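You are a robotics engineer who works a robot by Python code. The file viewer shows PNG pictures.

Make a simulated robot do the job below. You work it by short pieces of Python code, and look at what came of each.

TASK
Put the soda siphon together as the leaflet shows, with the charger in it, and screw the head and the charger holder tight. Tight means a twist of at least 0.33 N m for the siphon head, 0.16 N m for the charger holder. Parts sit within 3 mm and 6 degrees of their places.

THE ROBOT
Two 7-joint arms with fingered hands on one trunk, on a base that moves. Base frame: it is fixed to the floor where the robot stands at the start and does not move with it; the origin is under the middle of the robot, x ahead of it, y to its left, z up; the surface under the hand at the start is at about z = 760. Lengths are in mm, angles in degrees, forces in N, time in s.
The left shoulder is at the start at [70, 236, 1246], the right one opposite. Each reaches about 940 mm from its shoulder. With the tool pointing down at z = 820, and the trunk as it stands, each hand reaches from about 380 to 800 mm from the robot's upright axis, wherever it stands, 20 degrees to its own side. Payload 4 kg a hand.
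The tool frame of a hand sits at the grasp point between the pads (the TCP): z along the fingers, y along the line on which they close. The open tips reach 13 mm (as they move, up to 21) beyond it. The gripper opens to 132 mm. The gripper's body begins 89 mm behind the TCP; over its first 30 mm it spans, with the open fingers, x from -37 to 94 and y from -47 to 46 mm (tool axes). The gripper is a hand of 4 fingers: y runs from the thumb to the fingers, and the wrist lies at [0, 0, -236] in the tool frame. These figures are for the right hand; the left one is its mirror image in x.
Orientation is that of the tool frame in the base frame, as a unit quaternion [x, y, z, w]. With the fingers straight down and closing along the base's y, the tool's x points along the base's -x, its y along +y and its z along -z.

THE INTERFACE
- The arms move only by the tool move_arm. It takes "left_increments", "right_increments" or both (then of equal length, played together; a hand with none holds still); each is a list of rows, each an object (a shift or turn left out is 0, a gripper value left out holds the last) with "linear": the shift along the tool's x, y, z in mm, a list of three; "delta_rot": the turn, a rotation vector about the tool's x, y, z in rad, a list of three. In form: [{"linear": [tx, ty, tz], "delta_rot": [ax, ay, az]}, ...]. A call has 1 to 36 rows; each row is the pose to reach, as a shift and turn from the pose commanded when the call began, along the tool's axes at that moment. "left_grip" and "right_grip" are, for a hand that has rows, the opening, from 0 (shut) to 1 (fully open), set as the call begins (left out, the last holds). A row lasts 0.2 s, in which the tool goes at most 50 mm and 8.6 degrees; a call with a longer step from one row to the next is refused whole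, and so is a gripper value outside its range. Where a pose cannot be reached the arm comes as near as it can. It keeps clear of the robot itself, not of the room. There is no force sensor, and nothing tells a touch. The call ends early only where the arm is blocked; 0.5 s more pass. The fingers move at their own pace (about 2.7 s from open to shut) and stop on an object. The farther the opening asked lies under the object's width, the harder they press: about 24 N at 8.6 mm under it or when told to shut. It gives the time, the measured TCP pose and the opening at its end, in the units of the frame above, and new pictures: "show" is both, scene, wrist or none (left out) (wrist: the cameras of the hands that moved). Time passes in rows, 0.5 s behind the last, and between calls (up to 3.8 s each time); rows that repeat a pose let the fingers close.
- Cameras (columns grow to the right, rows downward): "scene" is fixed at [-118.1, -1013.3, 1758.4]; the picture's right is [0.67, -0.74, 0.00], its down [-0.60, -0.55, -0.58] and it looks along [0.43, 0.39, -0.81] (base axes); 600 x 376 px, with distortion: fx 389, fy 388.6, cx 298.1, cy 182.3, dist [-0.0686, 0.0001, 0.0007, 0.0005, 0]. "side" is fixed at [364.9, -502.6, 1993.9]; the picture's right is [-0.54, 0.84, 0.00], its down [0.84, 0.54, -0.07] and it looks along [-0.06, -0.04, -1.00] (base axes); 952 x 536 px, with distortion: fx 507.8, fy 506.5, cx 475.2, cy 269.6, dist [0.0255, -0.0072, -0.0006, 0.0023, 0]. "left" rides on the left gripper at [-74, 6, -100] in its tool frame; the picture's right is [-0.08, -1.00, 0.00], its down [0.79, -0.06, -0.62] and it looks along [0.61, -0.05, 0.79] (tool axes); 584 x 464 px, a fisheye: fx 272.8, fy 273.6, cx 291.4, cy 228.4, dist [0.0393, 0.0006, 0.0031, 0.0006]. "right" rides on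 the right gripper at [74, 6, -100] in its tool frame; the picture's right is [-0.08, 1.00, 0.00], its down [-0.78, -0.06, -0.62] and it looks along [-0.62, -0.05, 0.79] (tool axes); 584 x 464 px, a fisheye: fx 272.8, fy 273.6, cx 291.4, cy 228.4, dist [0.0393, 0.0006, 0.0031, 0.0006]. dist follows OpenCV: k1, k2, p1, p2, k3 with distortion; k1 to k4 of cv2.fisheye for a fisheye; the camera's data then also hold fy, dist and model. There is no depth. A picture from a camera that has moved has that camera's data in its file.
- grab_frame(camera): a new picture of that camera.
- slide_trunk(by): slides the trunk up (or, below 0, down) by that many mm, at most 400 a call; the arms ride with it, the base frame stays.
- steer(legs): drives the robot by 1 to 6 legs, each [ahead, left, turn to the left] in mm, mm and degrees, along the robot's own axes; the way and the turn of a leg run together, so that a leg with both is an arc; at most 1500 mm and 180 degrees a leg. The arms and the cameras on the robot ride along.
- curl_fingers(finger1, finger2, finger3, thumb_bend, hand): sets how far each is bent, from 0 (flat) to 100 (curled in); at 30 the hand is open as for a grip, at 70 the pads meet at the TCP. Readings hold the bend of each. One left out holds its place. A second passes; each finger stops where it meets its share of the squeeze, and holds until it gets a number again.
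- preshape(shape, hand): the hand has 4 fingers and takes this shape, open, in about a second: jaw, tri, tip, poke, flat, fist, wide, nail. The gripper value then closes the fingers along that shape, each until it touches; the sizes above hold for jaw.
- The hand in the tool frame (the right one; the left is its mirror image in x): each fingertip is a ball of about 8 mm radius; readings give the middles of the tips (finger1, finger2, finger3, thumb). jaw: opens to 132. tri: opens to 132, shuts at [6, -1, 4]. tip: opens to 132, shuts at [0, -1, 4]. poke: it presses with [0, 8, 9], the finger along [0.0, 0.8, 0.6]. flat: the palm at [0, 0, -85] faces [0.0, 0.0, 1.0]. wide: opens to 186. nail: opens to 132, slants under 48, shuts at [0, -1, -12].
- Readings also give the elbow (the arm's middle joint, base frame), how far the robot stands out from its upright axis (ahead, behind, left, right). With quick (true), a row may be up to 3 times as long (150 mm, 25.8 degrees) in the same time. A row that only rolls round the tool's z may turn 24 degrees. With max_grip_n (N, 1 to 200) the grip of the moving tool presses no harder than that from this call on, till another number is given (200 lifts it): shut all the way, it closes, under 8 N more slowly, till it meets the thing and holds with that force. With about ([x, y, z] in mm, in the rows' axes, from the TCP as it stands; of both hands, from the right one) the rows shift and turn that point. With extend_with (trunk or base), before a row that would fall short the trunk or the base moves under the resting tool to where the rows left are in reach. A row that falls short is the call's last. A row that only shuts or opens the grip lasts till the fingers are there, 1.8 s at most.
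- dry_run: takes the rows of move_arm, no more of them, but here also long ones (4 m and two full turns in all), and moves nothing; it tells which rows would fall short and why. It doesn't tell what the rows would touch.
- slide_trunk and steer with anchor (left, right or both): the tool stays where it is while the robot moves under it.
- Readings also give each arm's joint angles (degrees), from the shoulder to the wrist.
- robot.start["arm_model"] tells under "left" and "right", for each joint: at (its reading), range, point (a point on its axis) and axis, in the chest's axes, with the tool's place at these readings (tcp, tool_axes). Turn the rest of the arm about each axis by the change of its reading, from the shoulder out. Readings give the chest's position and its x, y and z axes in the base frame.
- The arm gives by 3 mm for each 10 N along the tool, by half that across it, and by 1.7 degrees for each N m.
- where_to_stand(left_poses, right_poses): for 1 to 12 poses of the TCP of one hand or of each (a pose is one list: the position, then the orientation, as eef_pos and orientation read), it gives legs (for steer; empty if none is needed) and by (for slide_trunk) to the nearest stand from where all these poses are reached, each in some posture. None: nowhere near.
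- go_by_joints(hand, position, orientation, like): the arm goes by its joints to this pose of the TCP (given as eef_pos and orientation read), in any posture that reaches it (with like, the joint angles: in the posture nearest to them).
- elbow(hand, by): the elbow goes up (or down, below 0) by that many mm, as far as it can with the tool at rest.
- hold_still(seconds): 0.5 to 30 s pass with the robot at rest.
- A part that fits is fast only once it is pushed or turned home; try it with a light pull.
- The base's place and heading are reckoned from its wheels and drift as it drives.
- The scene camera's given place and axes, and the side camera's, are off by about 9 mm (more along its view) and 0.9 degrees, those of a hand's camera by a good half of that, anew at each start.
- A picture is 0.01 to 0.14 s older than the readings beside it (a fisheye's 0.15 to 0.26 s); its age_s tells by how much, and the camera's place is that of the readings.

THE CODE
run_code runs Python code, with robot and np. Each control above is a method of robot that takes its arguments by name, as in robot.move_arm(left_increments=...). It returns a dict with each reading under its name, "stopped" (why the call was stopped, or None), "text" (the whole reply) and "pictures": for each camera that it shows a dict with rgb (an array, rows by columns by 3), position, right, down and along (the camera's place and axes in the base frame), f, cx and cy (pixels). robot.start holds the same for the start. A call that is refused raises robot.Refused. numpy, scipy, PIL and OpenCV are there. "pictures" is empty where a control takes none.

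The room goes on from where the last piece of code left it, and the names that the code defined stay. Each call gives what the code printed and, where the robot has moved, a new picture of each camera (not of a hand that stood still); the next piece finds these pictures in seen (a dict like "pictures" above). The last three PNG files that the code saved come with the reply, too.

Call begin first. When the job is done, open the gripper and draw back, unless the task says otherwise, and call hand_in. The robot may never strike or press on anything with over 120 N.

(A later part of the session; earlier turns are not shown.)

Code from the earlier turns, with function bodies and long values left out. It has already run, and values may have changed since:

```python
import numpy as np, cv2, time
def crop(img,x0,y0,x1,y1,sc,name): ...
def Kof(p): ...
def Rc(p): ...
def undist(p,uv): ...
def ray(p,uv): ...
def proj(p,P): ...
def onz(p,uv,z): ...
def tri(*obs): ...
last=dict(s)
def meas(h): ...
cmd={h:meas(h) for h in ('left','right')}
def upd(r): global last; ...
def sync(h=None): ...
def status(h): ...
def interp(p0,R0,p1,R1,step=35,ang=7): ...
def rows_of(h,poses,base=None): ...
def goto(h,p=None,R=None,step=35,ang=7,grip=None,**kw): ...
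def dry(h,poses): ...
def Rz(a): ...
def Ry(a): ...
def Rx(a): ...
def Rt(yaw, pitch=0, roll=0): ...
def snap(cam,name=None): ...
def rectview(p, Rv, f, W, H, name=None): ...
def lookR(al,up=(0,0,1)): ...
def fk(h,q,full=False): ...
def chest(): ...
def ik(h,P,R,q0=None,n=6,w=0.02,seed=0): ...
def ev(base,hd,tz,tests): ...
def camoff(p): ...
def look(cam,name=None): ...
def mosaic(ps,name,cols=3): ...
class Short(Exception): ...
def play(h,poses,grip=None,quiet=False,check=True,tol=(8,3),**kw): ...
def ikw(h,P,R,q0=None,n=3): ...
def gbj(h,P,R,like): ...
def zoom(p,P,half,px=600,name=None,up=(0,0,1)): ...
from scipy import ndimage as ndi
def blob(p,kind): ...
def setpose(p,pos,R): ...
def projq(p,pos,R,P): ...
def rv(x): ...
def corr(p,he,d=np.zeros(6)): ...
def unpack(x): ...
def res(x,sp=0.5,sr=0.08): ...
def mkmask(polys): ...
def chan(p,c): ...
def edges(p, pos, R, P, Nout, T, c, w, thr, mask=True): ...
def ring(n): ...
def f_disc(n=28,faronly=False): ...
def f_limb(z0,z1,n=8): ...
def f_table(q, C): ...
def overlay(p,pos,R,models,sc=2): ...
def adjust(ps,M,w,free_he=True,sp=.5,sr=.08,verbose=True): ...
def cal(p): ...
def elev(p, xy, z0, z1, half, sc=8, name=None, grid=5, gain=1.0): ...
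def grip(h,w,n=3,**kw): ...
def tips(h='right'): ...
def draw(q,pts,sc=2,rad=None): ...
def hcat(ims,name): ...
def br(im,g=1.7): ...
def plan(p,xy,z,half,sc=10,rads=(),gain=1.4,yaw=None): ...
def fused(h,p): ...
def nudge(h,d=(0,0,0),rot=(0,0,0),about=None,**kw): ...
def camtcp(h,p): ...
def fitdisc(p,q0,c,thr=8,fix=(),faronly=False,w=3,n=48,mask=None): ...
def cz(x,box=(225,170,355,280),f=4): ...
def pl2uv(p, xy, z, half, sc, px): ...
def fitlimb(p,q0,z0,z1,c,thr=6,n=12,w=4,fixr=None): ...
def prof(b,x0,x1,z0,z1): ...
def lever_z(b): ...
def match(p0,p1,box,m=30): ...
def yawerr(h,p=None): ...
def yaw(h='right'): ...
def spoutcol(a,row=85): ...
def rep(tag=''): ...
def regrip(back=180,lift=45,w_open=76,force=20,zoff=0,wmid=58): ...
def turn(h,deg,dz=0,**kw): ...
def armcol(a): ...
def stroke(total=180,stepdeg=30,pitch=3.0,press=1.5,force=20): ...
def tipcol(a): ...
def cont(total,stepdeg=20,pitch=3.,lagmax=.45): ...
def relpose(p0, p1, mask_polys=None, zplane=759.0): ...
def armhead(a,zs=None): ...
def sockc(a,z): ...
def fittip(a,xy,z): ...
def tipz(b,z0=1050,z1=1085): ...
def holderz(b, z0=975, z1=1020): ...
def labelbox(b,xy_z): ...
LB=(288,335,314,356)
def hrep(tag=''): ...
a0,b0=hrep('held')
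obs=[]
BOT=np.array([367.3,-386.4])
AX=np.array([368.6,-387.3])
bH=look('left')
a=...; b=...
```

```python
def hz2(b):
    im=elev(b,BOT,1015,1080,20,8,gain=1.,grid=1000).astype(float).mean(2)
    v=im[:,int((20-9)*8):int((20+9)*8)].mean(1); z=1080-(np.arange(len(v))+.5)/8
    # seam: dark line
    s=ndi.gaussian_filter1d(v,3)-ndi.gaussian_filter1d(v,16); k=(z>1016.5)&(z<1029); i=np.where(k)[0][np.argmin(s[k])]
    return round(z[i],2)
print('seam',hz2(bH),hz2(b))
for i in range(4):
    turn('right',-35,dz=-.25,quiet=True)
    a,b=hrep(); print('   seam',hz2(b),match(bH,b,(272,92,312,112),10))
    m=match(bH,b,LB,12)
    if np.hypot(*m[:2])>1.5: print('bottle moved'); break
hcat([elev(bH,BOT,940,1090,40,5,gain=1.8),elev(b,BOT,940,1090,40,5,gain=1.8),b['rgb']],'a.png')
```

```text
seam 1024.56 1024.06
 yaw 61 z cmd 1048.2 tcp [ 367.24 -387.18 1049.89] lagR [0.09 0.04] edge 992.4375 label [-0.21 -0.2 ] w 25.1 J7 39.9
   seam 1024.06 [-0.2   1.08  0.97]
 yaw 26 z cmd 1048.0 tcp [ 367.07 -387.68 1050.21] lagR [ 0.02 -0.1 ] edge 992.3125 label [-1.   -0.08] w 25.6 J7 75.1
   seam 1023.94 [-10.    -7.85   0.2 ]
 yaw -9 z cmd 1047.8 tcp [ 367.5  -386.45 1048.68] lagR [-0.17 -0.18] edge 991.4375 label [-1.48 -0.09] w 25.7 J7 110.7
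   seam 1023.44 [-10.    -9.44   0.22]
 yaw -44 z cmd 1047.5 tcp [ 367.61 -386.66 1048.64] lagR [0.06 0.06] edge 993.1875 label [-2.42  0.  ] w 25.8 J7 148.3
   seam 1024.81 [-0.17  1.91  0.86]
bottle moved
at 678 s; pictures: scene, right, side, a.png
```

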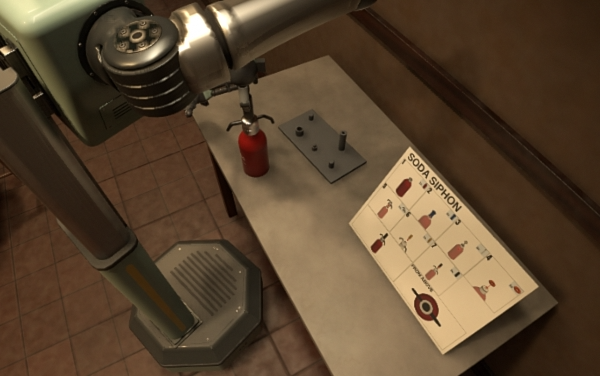

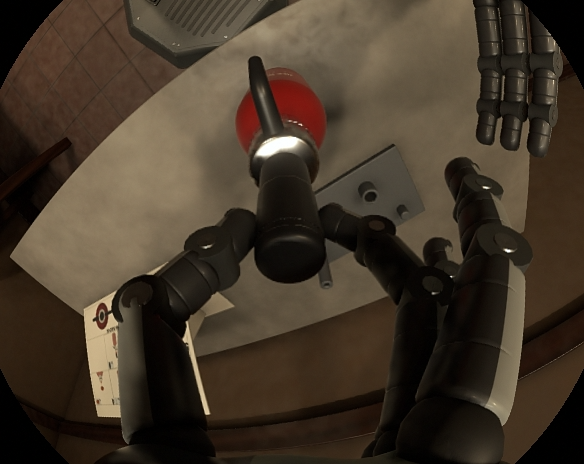

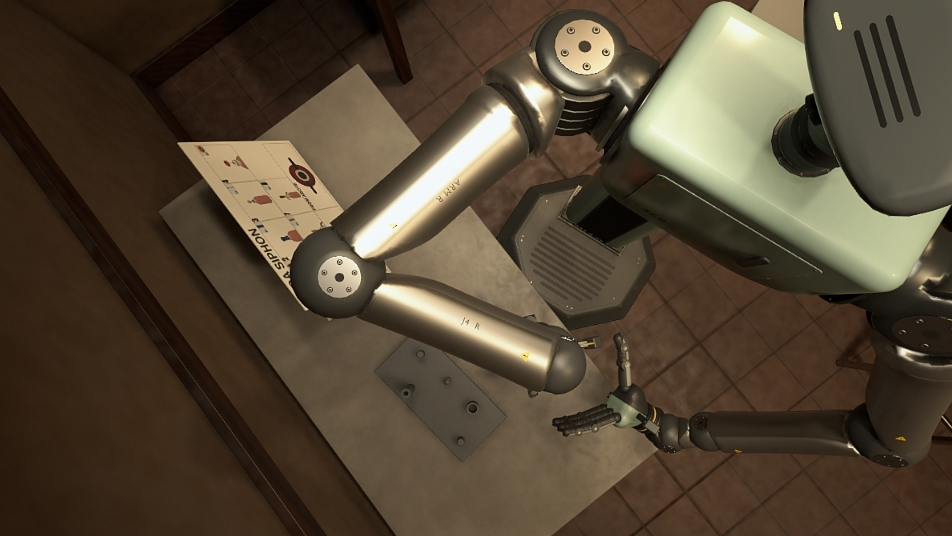

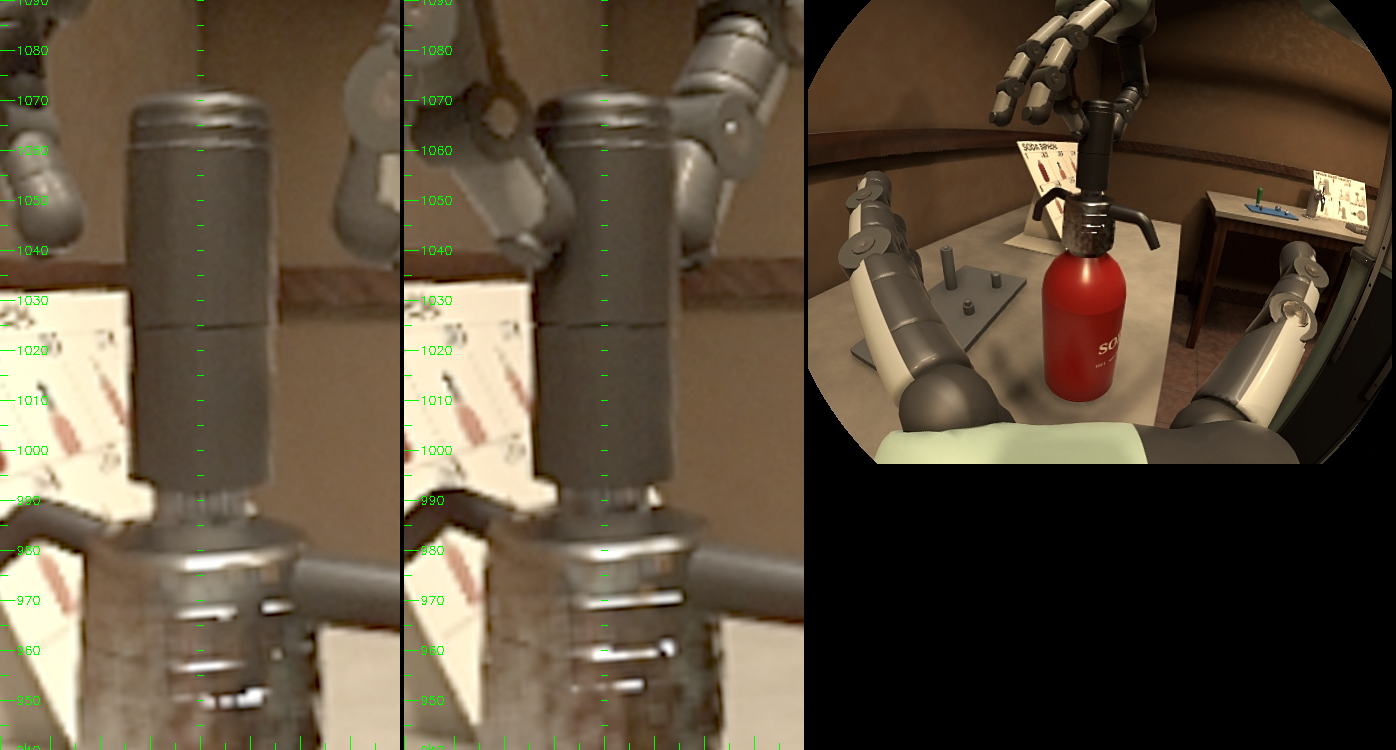

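```python
grip('right',40,n=4,max_grip_n=7); grip('right',62,n=3)
print({k:v for k,v in last.items() if 'chest' in k})
bB=look('left')
print('bottle',fitlimb(bB,[BOT[0],BOT[1],43],790,880,'red'))
RL=Rt(-65,90); zl=RL[:,2]
goto('left',[340,-250,960],Rt(-75,100))
upd(robot.preshape(shape='jaw',hand='left'))
goto('left',np.r_[BOT,900]-zl*130,RL)
goto('left',np.r_[BOT,835]-zl*110,RL)
print({k:v for k,v in last.items() if 'chest' in k}); status('right')
b=look('left'); print('bottle',fitlimb(b,[BOT[0],BOT[1],43],790,880,'red'))
```

```text
right grip 40 -> 39.9 tip [4.0, 58.0, 4.0, 58.0] [[22.3, 99.7, -8.8], [-0.3, 28.0, 5.5], [-22.7, 99.1, -9.4], [-0.6, -30.1, 3.8]]
right grip 62 -> 61.3 tip [7.0, 51.0, 5.0, 51.0] [[22.6, 96.4, -6.5], [0.2, 38.5, 4.7], [-23.4, 98.6, -7.9], [0.2, -39.3, 2.6]]
{'chest position': [4.6, -332.4, 1423.1], 'chest axes': [[1.0, 0.0046, -0.0029], [-0.0046, 1.0, -0.0008], [0.0029, 0.0008, 1.0]]}
bottle (array([ 367.69, -386.41,   42.47]), 24, 0.09)
left t 683.0 pos [ 338.1 -247.1  961.2] err [-1.9  2.9  1.2] rerr [ 0.   -0.11  0.18] w 184.4 J [9.4, 51.3, -74.7, 88.3, 14.4, 57.1, 122.2] stopped None
left t 685.0 pos [ 310.  -265.7  902.1] err [-2.36  2.88  2.1 ] rerr [-0.14  0.09  0.18] w 131.7 J [1.0, 48.9, -74.4, 90.1, 19.4, 42.7, 116.6] stopped None
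left t 685.8 pos [ 319.1 -285.3  837.2] err [-1.71  1.41  2.2 ] rerr [-0.32  0.11  0.14] w 131.7 J [2.1, 37.4, -73.4, 72.3, 17.7, 49.9, 115.9] stopped None
{'chest position': [3.3, -332.8, 1423.4], 'chest axes': [[1.0, 0.0046, -0.0026], [-0.0046, 1.0, -0.0003], [0.0026, 0.0003, 1.0]]}
right t 685.8 pos [ 367.2 -386.5 1048.8] err [-1.4  0.8  1.3] rerr [-0.1   0.34  0.06] w 61.3 J [97.5, 20.2, -110.6, 126.4, -69.6, -7.3, 148.2] stopped None
bottle (array([ 367.47, -386.33,   42.37]), 22, 0.06)
at 686 s; pictures: scene, right, left, side
```

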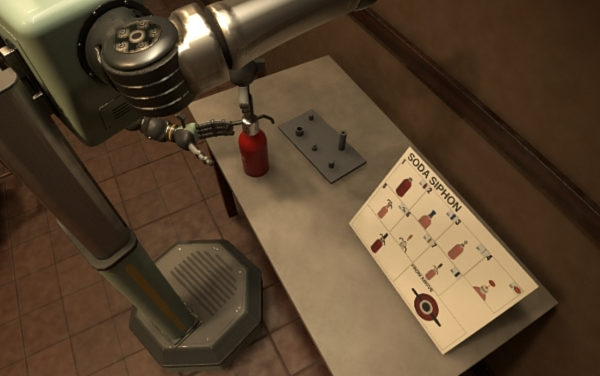

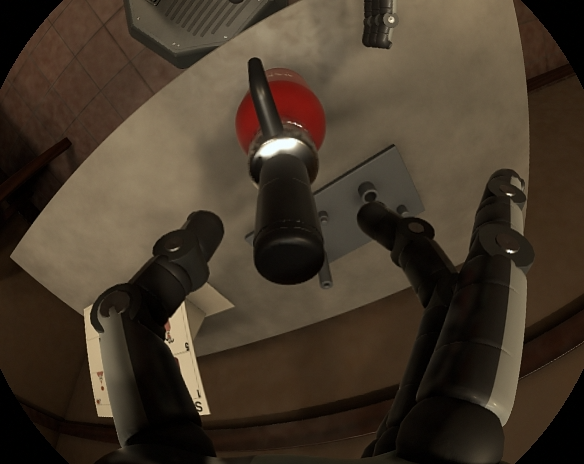

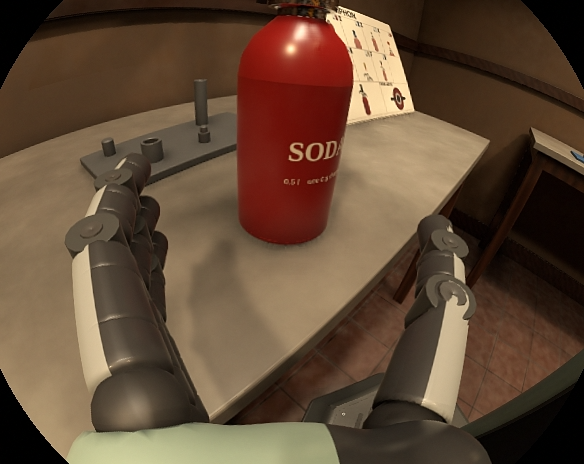

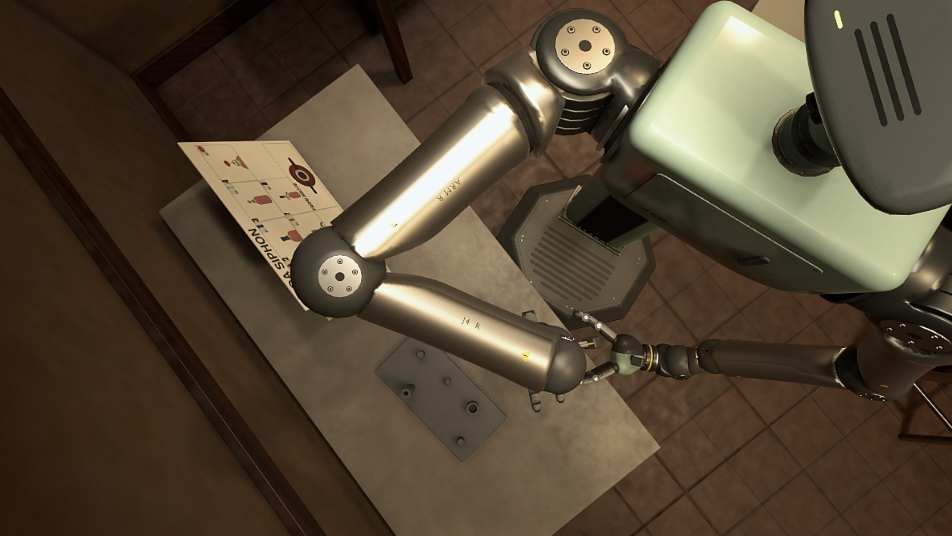

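```python
goto('left',np.r_[BOT+[0.5,-2.0],835]-zl*2,RL,step=12)
grip('left',100,n=5)
b=look('left'); q=fitlimb(b,[BOT[0],BOT[1],42.5],790,880,'red'); print('bottle',q)
P,R=fused('left',b); print('tcp',P,'bottle in tool',R.T@(np.r_[q[0][:2],P[2]]-P), 'BOT in tool',R.T@(np.r_[BOT,P[2]]-P))
print(last['left_fingertips'])
```

```text
left t 688.7 pos [ 364.2 -383.9  835. ] err [-2.75  2.69  0.  ] rerr [-0.16  0.2   0.29] w 131.7 J [8.3, 25.5, -76.0, 66.5, 15.8, 42.6, 115.3] stopped None
left grip 100 -> 99.4 jaw [40.0, 40.0, 40.0, 40.0] [[-23.2, 58.1, 4.6], [0.1, 57.8, 4.4], [22.4, 57.8, 5.0], [-0.5, -59.7, 3.9]]
bottle (array([ 367.71, -386.23,   42.62]), 16, 0.07)
tcp [ 364.29 -384.74  835.3 ] bottle in tool [-0.01  2.47  2.8 ] BOT in tool [-0.01  2.02  2.78]
[[-23.2, 58.1, 4.6], [0.1, 57.8, 4.4], [22.4, 57.8, 5.0], [-0.5, -59.7, 3.9]]
at 691 s; pictures: scene, left, side
```

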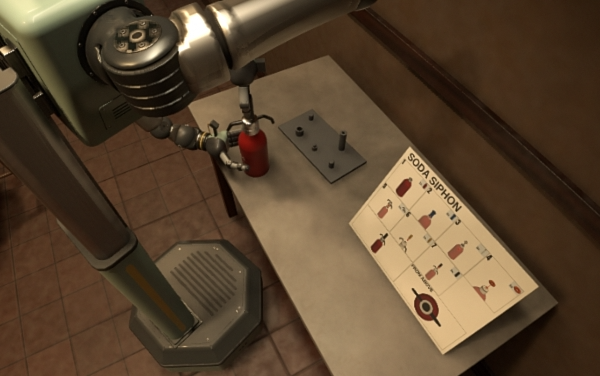

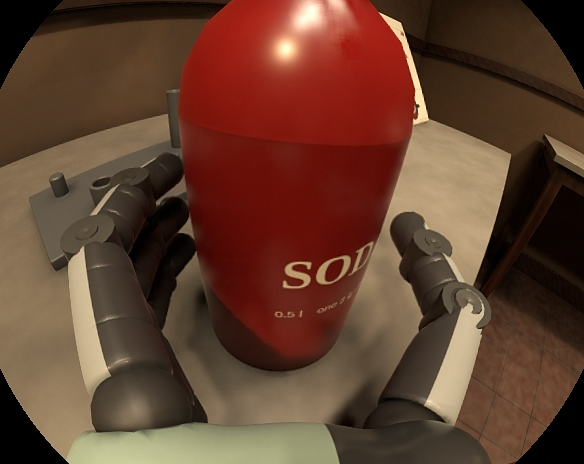

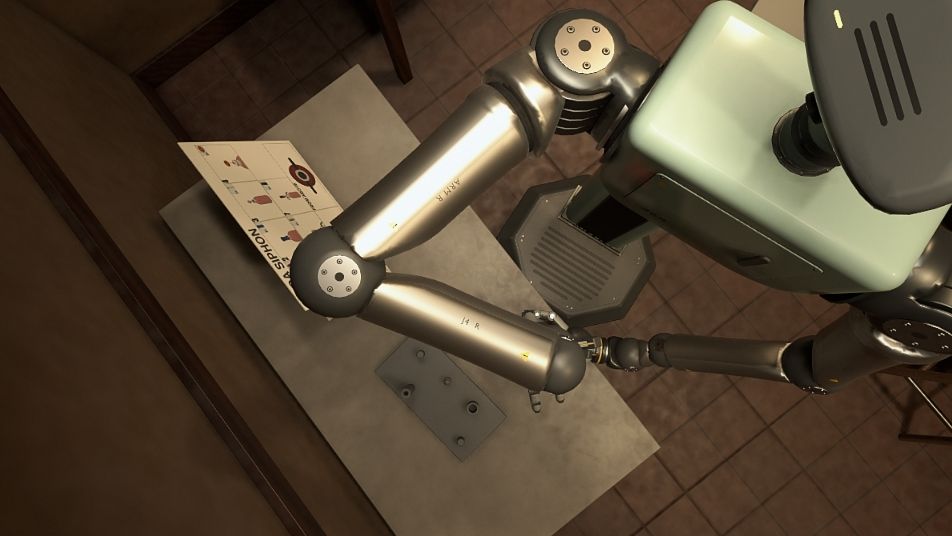

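```python
nudge('left',RL[:,1]*3.0)
b=look('left'); q=fitlimb(b,[BOT[0],BOT[1],42.5],790,880,'red'); print('bottle',q)
P,R=fused('left',b); v=R.T@(np.r_[q[0][:2],P[2]]-P); print('tcp',P,'bottle in tool',v)
a_pre=look('right')
if abs(v[1]+1)<1.3:
    grip('left',0,n=8,max_grip_n=7); grip('left',0,n=5,max_grip_n=24)
    bG=look('left'); a=look('right')
    print('holder top moved',match(a_pre,a,(250,215,330,290),12),'head',match(a_pre,a,(240,125,325,185),12))
    print('holder',fitlimb(a,[BOT[0],BOT[1],14.25],1005,1055,'dark'))
```

```text
left t 691.8 pos [ 367.7 -383.5  835.4] err [-1.97  1.82  0.4 ] rerr [-0.16  0.2   0.29] w 99.4 J [8.6, 25.6, -75.9, 66.4, 15.6, 42.6, 115.4] stopped None
bottle (array([ 365.96, -386.94,   43.21]), 16, 0.05)
tcp [ 366.46 -383.98  835.63] bottle in tool [ 0.01 -1.71  2.47]
left grip 0 -> 78.4 jaw [46.0, 46.0, 46.0, 46.0] [[-23.2, 47.3, 5.1], [0.6, 47.0, 5.0], [22.7, 46.7, 4.4], [0.1, -50.7, 3.8]]
left grip 0 -> 76.0 jaw [47.0, 47.0, 47.0, 46.0] [[-22.8, 45.5, 5.1], [0.3, 46.8, 4.1], [22.9, 45.8, 4.9], [0.3, -49.9, 4.6]]
holder top moved [-3.16 -0.48  0.97] head [-1.99 -0.6   0.99]
holder (array([ 366.3 , -387.39,   14.65]), 20, 0.19)
at 698 s; pictures: scene, left, side
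```

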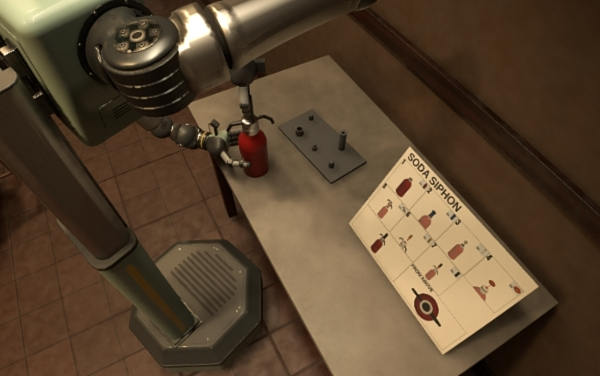

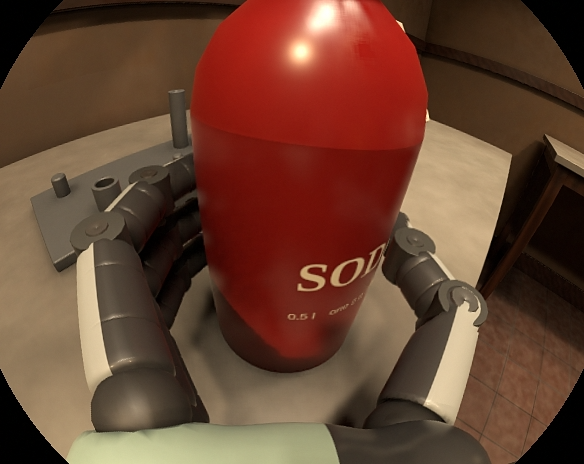

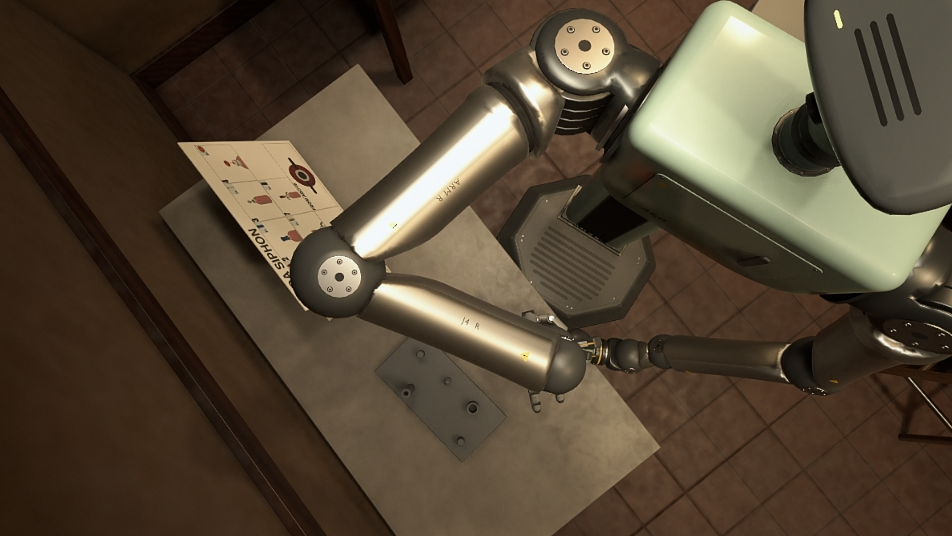

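```python
def axisfit(obs,z0=1005,z1=1055):
    A=[];B=[]
    for a in obs:
        q=fitlimb(a,[BOT[0],BOT[1],14.5],z0,z1,'dark')[0]; d=BOT-cal(a)['position'][:2]; d/=np.linalg.norm(d); r=np.array([d[1],-d[0]])
        A.append(r);B.append(r@q[:2])
    x=np.linalg.lstsq(np.array(A),np.array(B),rcond=None)[0]; return x,np.array(A)@x-np.array(B)
aE=look('right'); obs=[aE]; T=[fused('right',aE)[0]]
for i in range(4):
    turn('right',70,quiet=True)
    a=look('right'); obs.append(a); T.append(fused('right',a)[0])
print(axisfit(obs),np.mean(T,0),cmd['right'][0],yaw())
aS=a
hcat([o['rgb'][:,100:500] for o in obs[1:]],'a.png')
```

```text
(array([ 546.22, -373.89]), array([-137.4 ,   61.53, -256.01,   62.73, -139.69])) [ 367.07 -385.96 1049.01] [ 368.6 -387.3 1047.5] -123.99999999999994
at 711 s; pictures: scene, right, left, side, a.png
```

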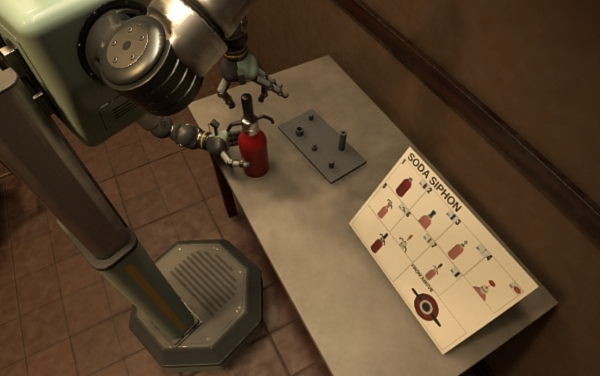

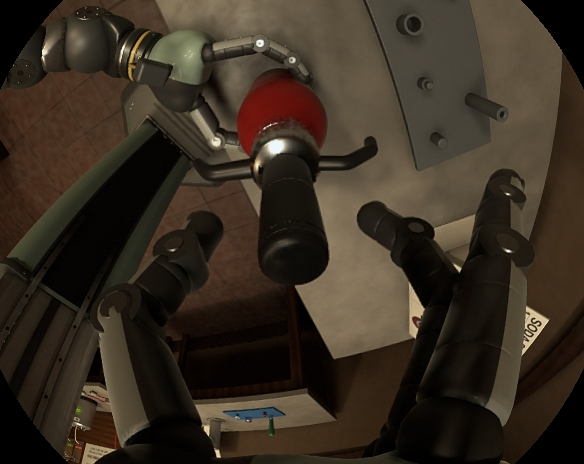

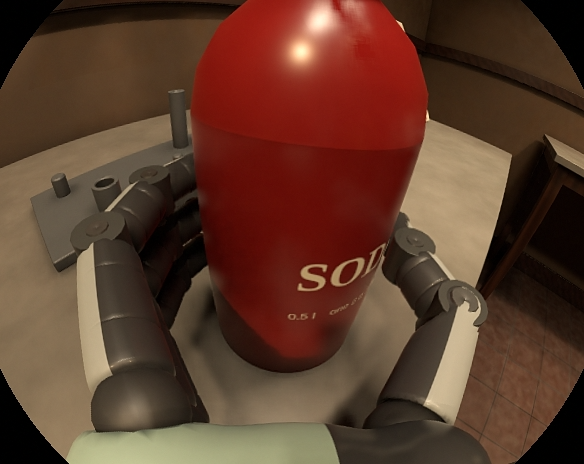

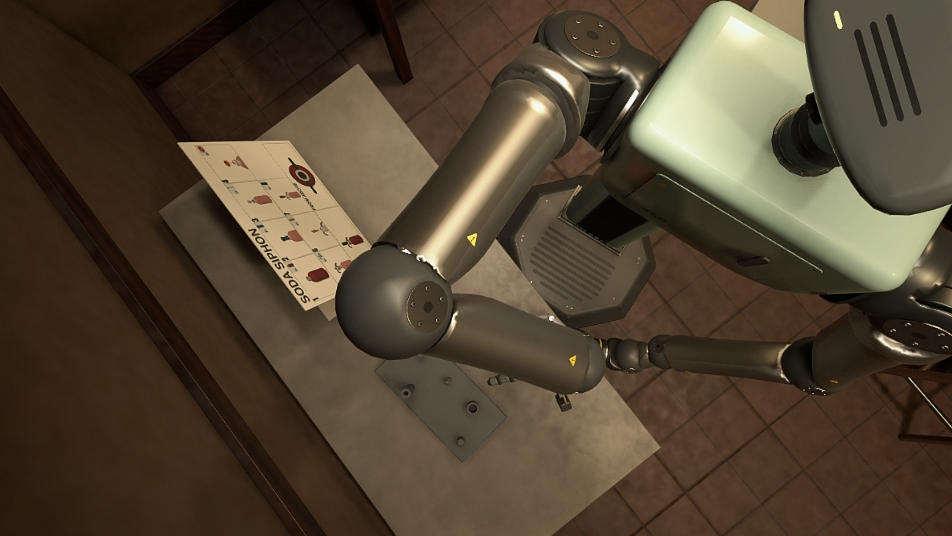

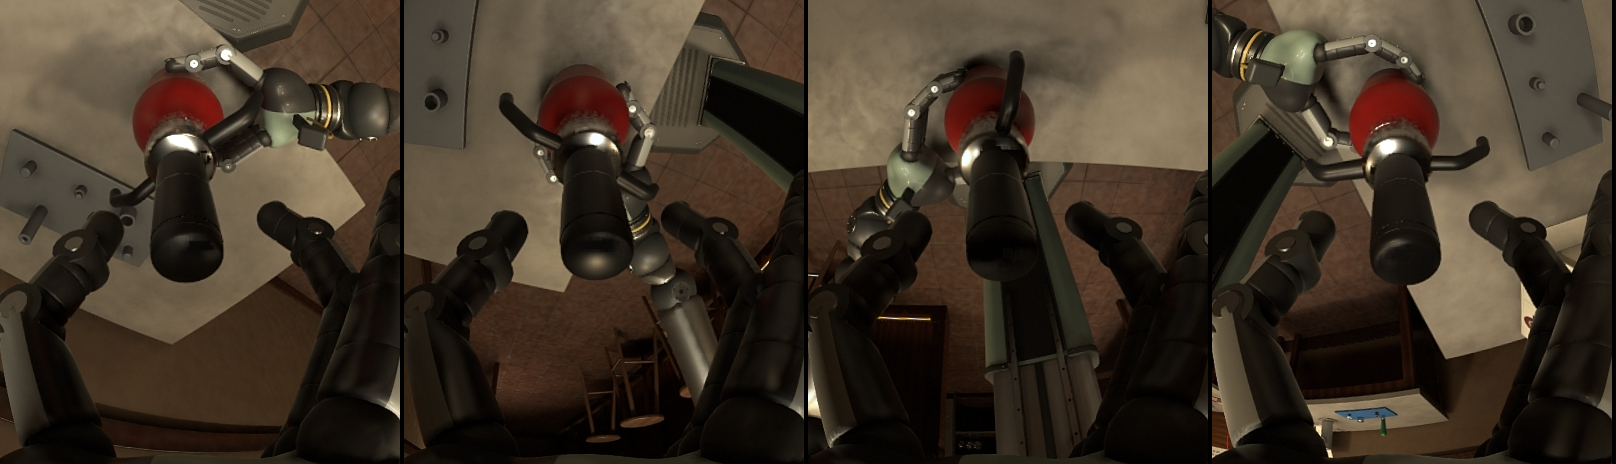

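```python
for a in obs: print(fitlimb(a,[BOT[0],BOT[1],14.5],1005,1055,'dark'))
def axisfit(obs,z0=1005,z1=1055):
    A=[];B=[]
    for a in obs:
        q=fitlimb(a,[BOT[0],BOT[1],14.5],z0,z1,'dark')[0]
        if abs(q[2]-14.6)>1.2 or np.linalg.norm(q[:2]-BOT)>5: continue
        d=BOT-cal(a)['position'][:2]; d/=np.linalg.norm(d); r=np.array([d[1],-d[0]])
        A.append(r);B.append(r@q[:2])
    x=np.linalg.lstsq(np.array(A),np.array(B),rcond=None)[0]; return x,np.array(A)@x-np.array(B)
print(axisfit(obs),np.array(T))
```

```text
(array([ 366.3 , -387.39,   14.65]), 20, 0.19)
(array([ 367.28, -386.35,   15.22]), 20, 0.11)
(array([ 801.13, -349.94, -415.32]), 0, nan)
(array([ 366.97, -387.56,   15.12]), 10, 0.1)
(array([ 367.73, -386.69,   14.52]), 21, 0.15)
(array([ 366.6 , -387.35]), array([-0.24,  0.64,  0.1 ,  0.56])) [[ 367.63 -387.11 1049.18]
 [ 366.63 -385.17 1048.95]
 [ 367.29 -385.18 1049.  ]
 [ 366.84 -386.97 1049.19]
 [ 366.98 -385.38 1048.77]]
at 711 s; pictures: none, as the robot has not moved
```

```python
BOT=np.array([366.6,-387.3]); AX=np.array([368.2,-388.4])
goto('right',np.r_[AX,1047.5],quiet=True)
aS=look('right')
grip('right',40,n=3,max_grip_n=12); grip('right',0,n=7,max_grip_n=12)
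a,b=rep('grip'); seq=[a]
for i in range(8):
    turn('right',-35,dz=-.25,quiet=True)
    a,b=rep(); seq.append(a)
    if min(yawerr('right',a))>.45: print('resistance'); break
print(last['right_fingertips'])
hcat([cz(s,(220,110,360,300),3) for s in [seq[0],seq[len(seq)//2],seq[-1]]],'a.png')
```

```text
right grip 40 -> 38.6 tip [4.0, 58.0, 1.0, 58.0] [[23.2, 98.0, -10.0], [-0.2, 26.8, 4.5], [-23.2, 101.7, -11.4], [0.2, -30.2, 3.9]]
right grip 0 -> 24.4 tip [25.0, 63.0, 26.0, 62.0] [[23.3, 78.7, 3.0], [0.0, 18.8, 4.5], [-23.3, 77.9, 3.2], [-0.8, -21.0, 2.9]]
grip yaw -124 z cmd 1047.5 tcp [ 365.49 -388.4  1048.45] lagR [-0.05  0.04] lagL [0.18 0.11] label [ 0.35 -0.07] w 24.4 J7 -123.5
 yaw -159 z cmd 1047.2 tcp [ 367.2  -388.16 1047.64] lagR [-0.14 -0.12] lagL [0.14 0.08] label [ 0.35 -0.05] w 24.4 J7 -90.0
 yaw 166 z cmd 1047.0 tcp [ 366.82 -389.07 1047.31] lagR [-0.03 -0.02] lagL [0.23 0.08] label [ 0.39 -0.15] w 24.4 J7 -57.5
 yaw 131 z cmd 1046.8 tcp [ 366.84 -386.9  1048.43] lagR [-0.08  0.05] lagL [0.07 0.09] label [0.44 0.07] w 23.9 J7 -25.0
 yaw 96 z cmd 1046.5 tcp [ 366.28 -387.33 1048.54] lagR [-0.16 -0.2 ] lagL [0.   0.06] label [0.49 0.23] w 23.8 J7 7.9
 yaw 61 z cmd 1046.2 tcp [ 367.08 -388.59 1047.53] lagR [-0.17 -0.17] lagL [-0.04  0.07] label [ 0.44 -0.09] w 23.8 J7 41.1
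 yaw 26 z cmd 1046.0 tcp [ 366.08 -388.49 1047.98] lagR [0.03 0.05] lagL [0.   0.06] label [0.52 0.01] w 23.9 J7 76.1
 yaw -9 z cmd 1045.8 tcp [ 366.52 -387.64 1047.76] lagR [-0.04  0.05] lagL [0.14 0.06] label [0.95 0.13] w 23.8 J7 111.3
 yaw -44 z cmd 1045.5 tcp [ 366.44 -388.33 1047.74] lagR [0.07 0.23] lagL [0.14 0.09] label [1.15 0.22] w 23.8 J7 148.2
[[24.0, 77.9, 3.6], [0.0, 18.8, 4.5], [-22.9, 76.7, 3.3], [0.4, -21.8, 3.1]]
at 734 s; pictures: scene, right, side, a.png
```

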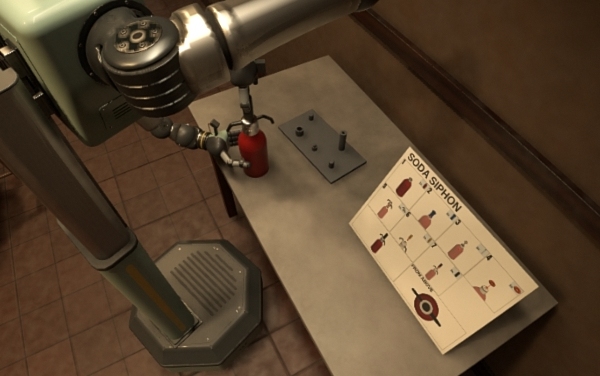

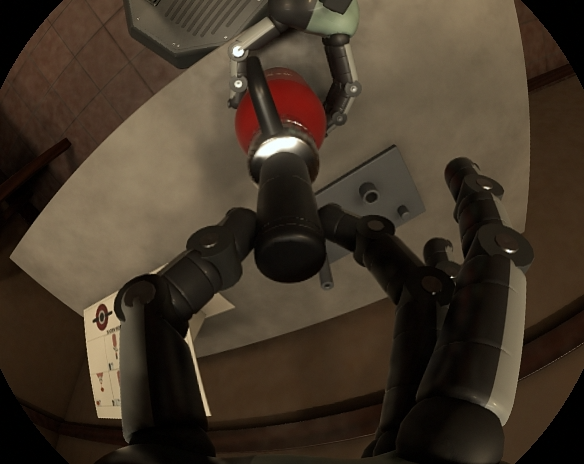

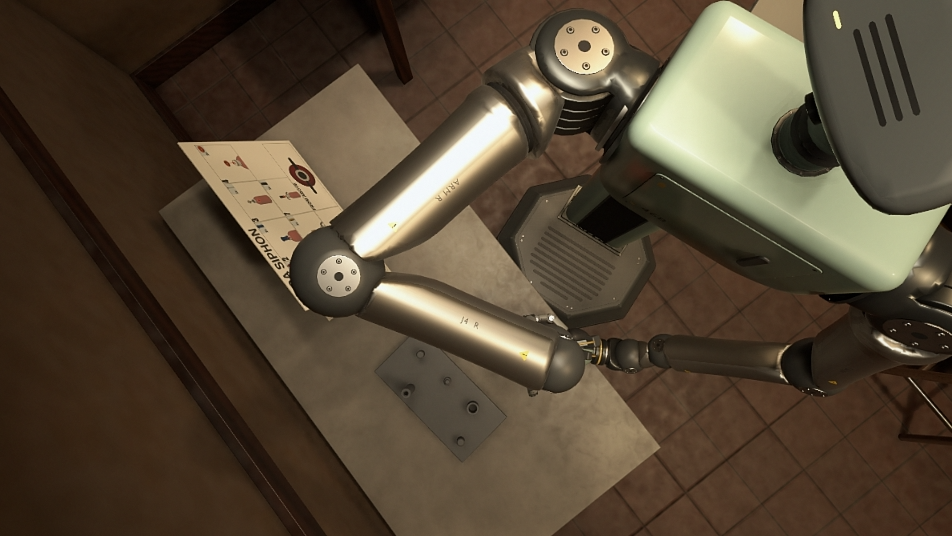

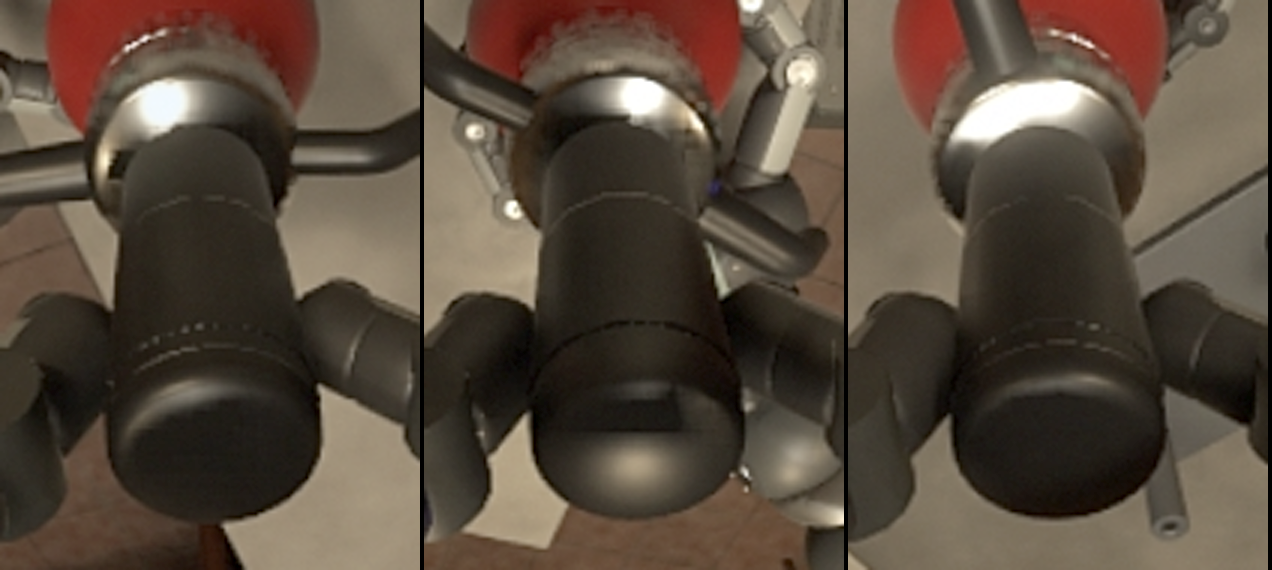

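```python
aL=look('right'); bL=snap('left')
grip('right',40,n=4); grip('right',56,n=3)
a,b=rep('open'); print('spring',relpose(aL,a))
def topz(a):
    # height of the holder top from the far rim in the right camera
    im=elev(a,BOT,1040,1110,6,8,gain=1.,grid=1000).astype(float).mean(2); v=im[:,30:66].mean(1)
    g=np.gradient(ndi.gaussian_filter1d(v,3)); return round(1110-(np.argmin(g)+.5)/8,2)
print('top',topz(aE),topz(a),fused('right',aE)[0],fused('right',a)[0])
print('top match',match(aE,a,(250,215,330,290),12),'head',match(aE,a,(240,125,325,150),12),'plate',match(aE,a,(350,140,430,200),12))
aE2=a
hcat([cz(aE,(220,100,360,300),4),cz(a,(220,100,360,300),4)],'a.png')
```

```text
right grip 40 -> 39.4 tip [1.0, 58.0, 1.0, 58.0] [[23.4, 102.5, -11.6], [-0.1, 27.5, 4.6], [-23.4, 102.6, -12.7], [-0.4, -30.2, 4.8]]
right grip 56 -> 54.6 tip [1.0, 53.0, 1.0, 53.0] [[23.4, 102.5, -11.6], [0.1, 34.8, 5.7], [-23.4, 102.6, -12.7], [0.3, -37.7, 3.5]]
open yaw -44 z cmd 1045.5 tcp [ 366.25 -387.87 1047.58] lagR [0.06 0.09] lagL [0.07 0.1 ] label [1.23 0.13] w 54.6 J7 148.0
spring (array([ 0.01, -0.03, -0.05,  0.75, -0.21,  1.05]), 142, 0.06)
top 1079.19 1076.81 [ 367.63 -387.11 1049.18] [ 366.25 -387.87 1047.58]
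top match [ 1.87 -2.44  0.95] head [ 1.15 -0.73  0.99] plate [ 0.68 -0.08  0.99]
at 739 s; pictures: scene, right, side, a.png
```

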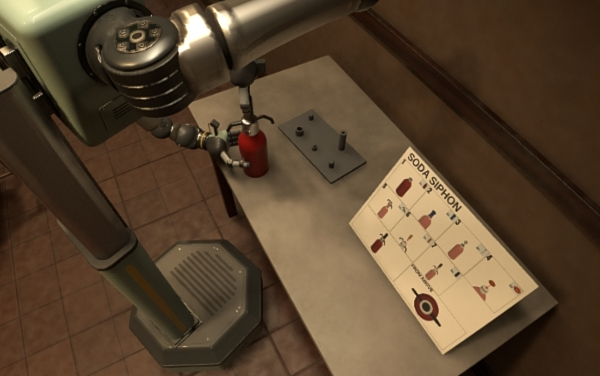

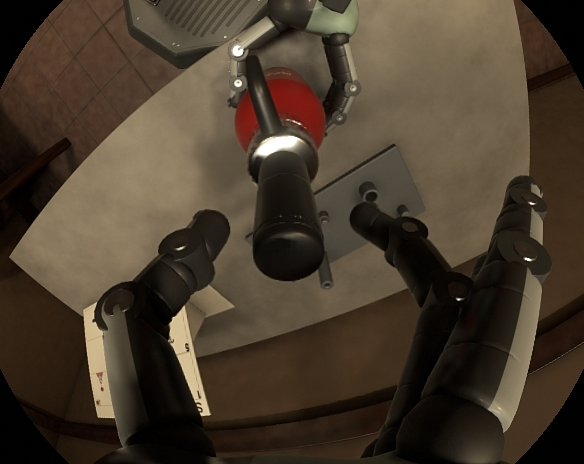

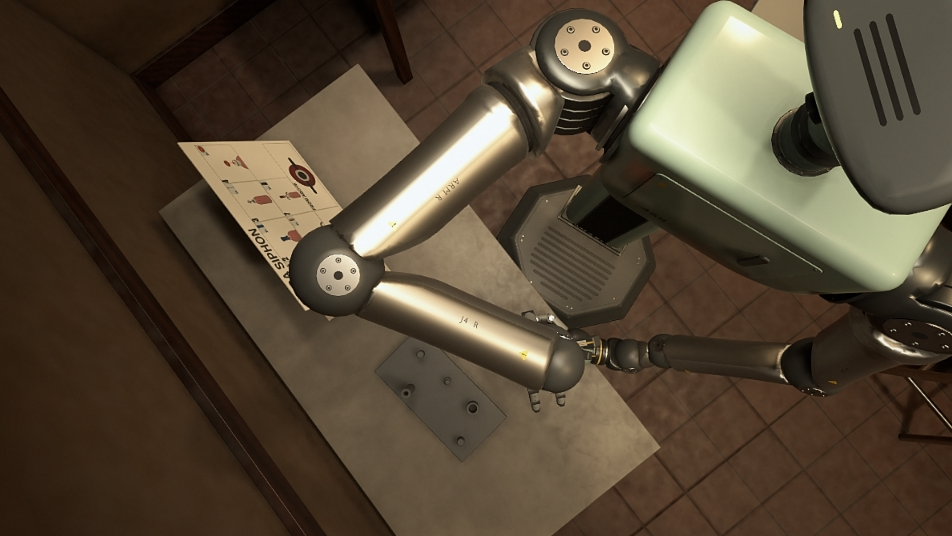

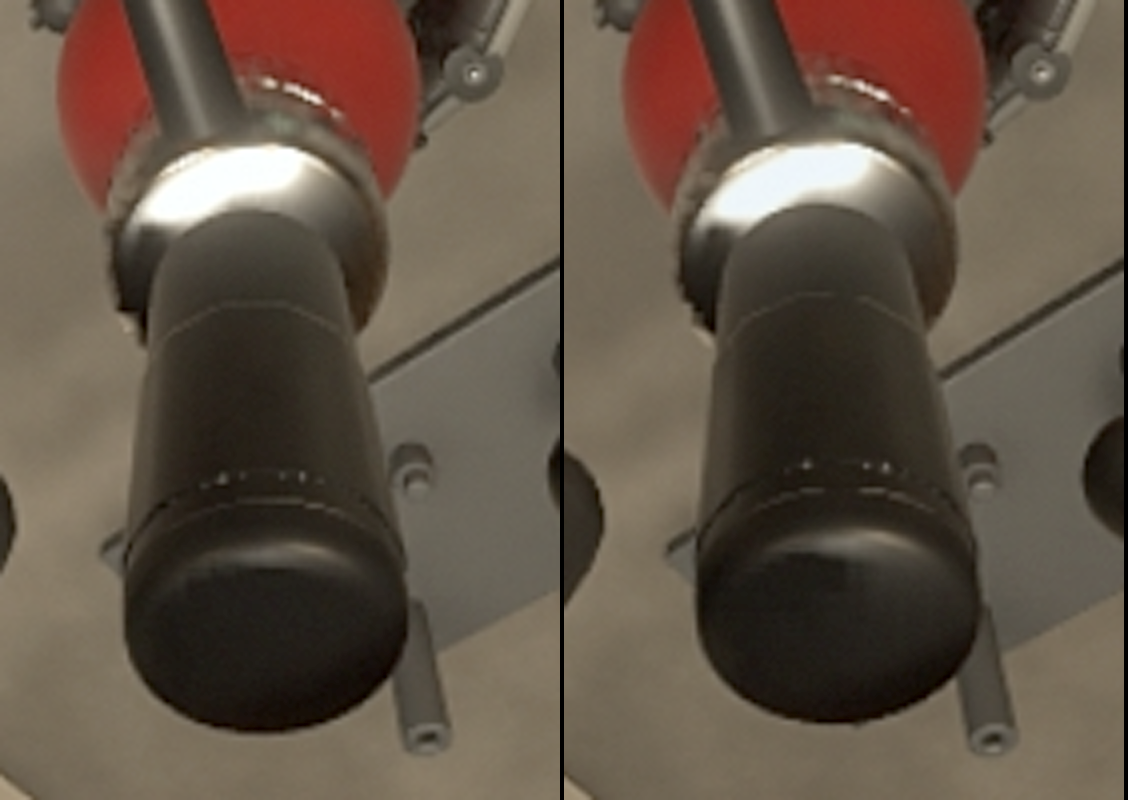

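```python
turn('right',280,quiet=True)
goto('right',np.r_[AX,1045.5],quiet=True)
aS2=look('right')
grip('right',40,n=3,max_grip_n=12); grip('right',0,n=7,max_grip_n=12)
a,b=rep('grip'); seq=[a]
for i in range(8):
    turn('right',-35,dz=-.25,quiet=True)
    a,b=rep(); seq.append(a); print('    tips',last['right_fingertips'][1],last['right_fingertips'][3])
    if np.mean(yawerr('right',a))>.3: print('resistance'); break
aL=look('right'); bL=snap('left')
grip('right',40,n=4); grip('right',56,n=3)
a,b=rep('open'); print('spring',relpose(aL,a),'top',topz(a)); aE3=a
hcat([cz(s,(220,110,360,300),3) for s in [seq[0],seq[len(seq)//2],seq[-1]]],'a.png')
```

```text
right grip 40 -> 39.8 tip [1.0, 58.0, 3.0, 58.0] [[23.4, 102.5, -11.6], [-0.3, 28.1, 4.9], [-23.0, 98.9, -8.3], [-0.2, -29.5, 4.1]]
right grip 0 -> 23.4 tip [26.0, 64.0, 25.0, 63.0] [[23.4, 78.6, 3.4], [0.6, 18.9, 5.1], [-23.3, 79.9, 2.5], [-0.1, -20.6, 2.8]]
grip yaw -124 z cmd 1045.5 tcp [ 367.23 -388.08 1045.92] lagR [-0.15 -0.08] lagL [0.07 0.12] label [ 1.42 -0.1 ] w 23.4 J7 -123.6
 yaw -159 z cmd 1045.2 tcp [ 365.94 -387.57 1046.53] lagR [-0.03 -0.03] lagL [0.07 0.06] label [1.66 0.02] w 23.2 J7 -89.6
    tips [0.6, 18.9, 5.1] [-0.1, -20.6, 2.8]
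 yaw 166 z cmd 1045.0 tcp [ 366.93 -387.41 1047.27] lagR [0.2  0.04] lagL [0.07 0.06] label [1.59 0.12] w 23.0 J7 -57.6
    tips [0.6, 18.9, 5.1] [-0.1, -20.6, 2.8]
 yaw 131 z cmd 1044.8 tcp [ 366.52 -386.08 1046.91] lagR [-0.19 -0.18] lagL [0.07 0.11] label [1.32 0.69] w 23.0 J7 -25.1
    tips [0.6, 18.9, 5.1] [-0.1, -20.6, 2.8]
 yaw 96 z cmd 1044.5 tcp [ 366.17 -387.04 1046.3 ] lagR [-0.16 -0.22] lagL [-0.07  0.11] label [1.33 0.64] w 23.0 J7 7.7
    tips [0.6, 18.9, 5.1] [-0.1, -20.6, 2.8]
 yaw 61 z cmd 1044.2 tcp [ 367.21 -388.56 1046.72] lagR [-0.17 -0.21] lagL [-0.11  0.11] label [1.38 0.19] w 23.0 J7 41.2
    tips [0.6, 18.9, 5.1] [-0.1, -20.6, 2.8]
 yaw 26 z cmd 1044.0 tcp [ 366.12 -387.18 1046.96] lagR [-0.2  -0.18] lagL [0.18 0.12] label [1.43 0.24] w 23.0 J7 75.8
    tips [0.6, 18.9, 5.1] [-0.1, -20.6, 2.8]
 yaw -9 z cmd 1043.8 tcp [ 365.76 -388.08 1046.17] lagR [ 0.06 -0.08] lagL [0.07 0.12] label [1.54 0.02] w 23.0 J7 111.8
    tips [0.6, 18.9, 5.1] [-0.1, -20.6, 2.8]
 yaw -44 z cmd 1043.5 tcp [ 366.99 -388.77 1045.98] lagR [-0.04 -0.02] lagL [0.14 0.04] label [ 2.01 -0.55] w 23.0 J7 147.8
    tips [0.6, 18.9, 5.1] [-0.1, -20.6, 2.8]
right grip 40 -> 40.6 tip [0.0, 58.0, 2.0, 58.0] [[23.0, 103.7, -11.5], [0.8, 28.3, 5.0], [-22.9, 100.2, -9.9], [0.2, -29.8, 2.8]]
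right grip 56 -> 56.2 tip [0.0, 53.0, 2.0, 53.0] [[23.0, 103.7, -11.5], [0.3, 35.7, 4.7], [-22.9, 100.2, -9.9], [-0.4, -37.8, 3.7]]
open yaw -44 z cmd 1043.5 tcp [ 365.74 -388.52 1046.43] lagR [-0.04 -0.05] lagL [0.07 0.18] label [ 2.   -0.09] w 56.2 J7 148.0
spring (array([ 0.02, -0.01, -0.05, -0.04,  0.24,  0.99]), 130, 0.05) top 1075.81
at 778 s; pictures: scene, side, a.png
```

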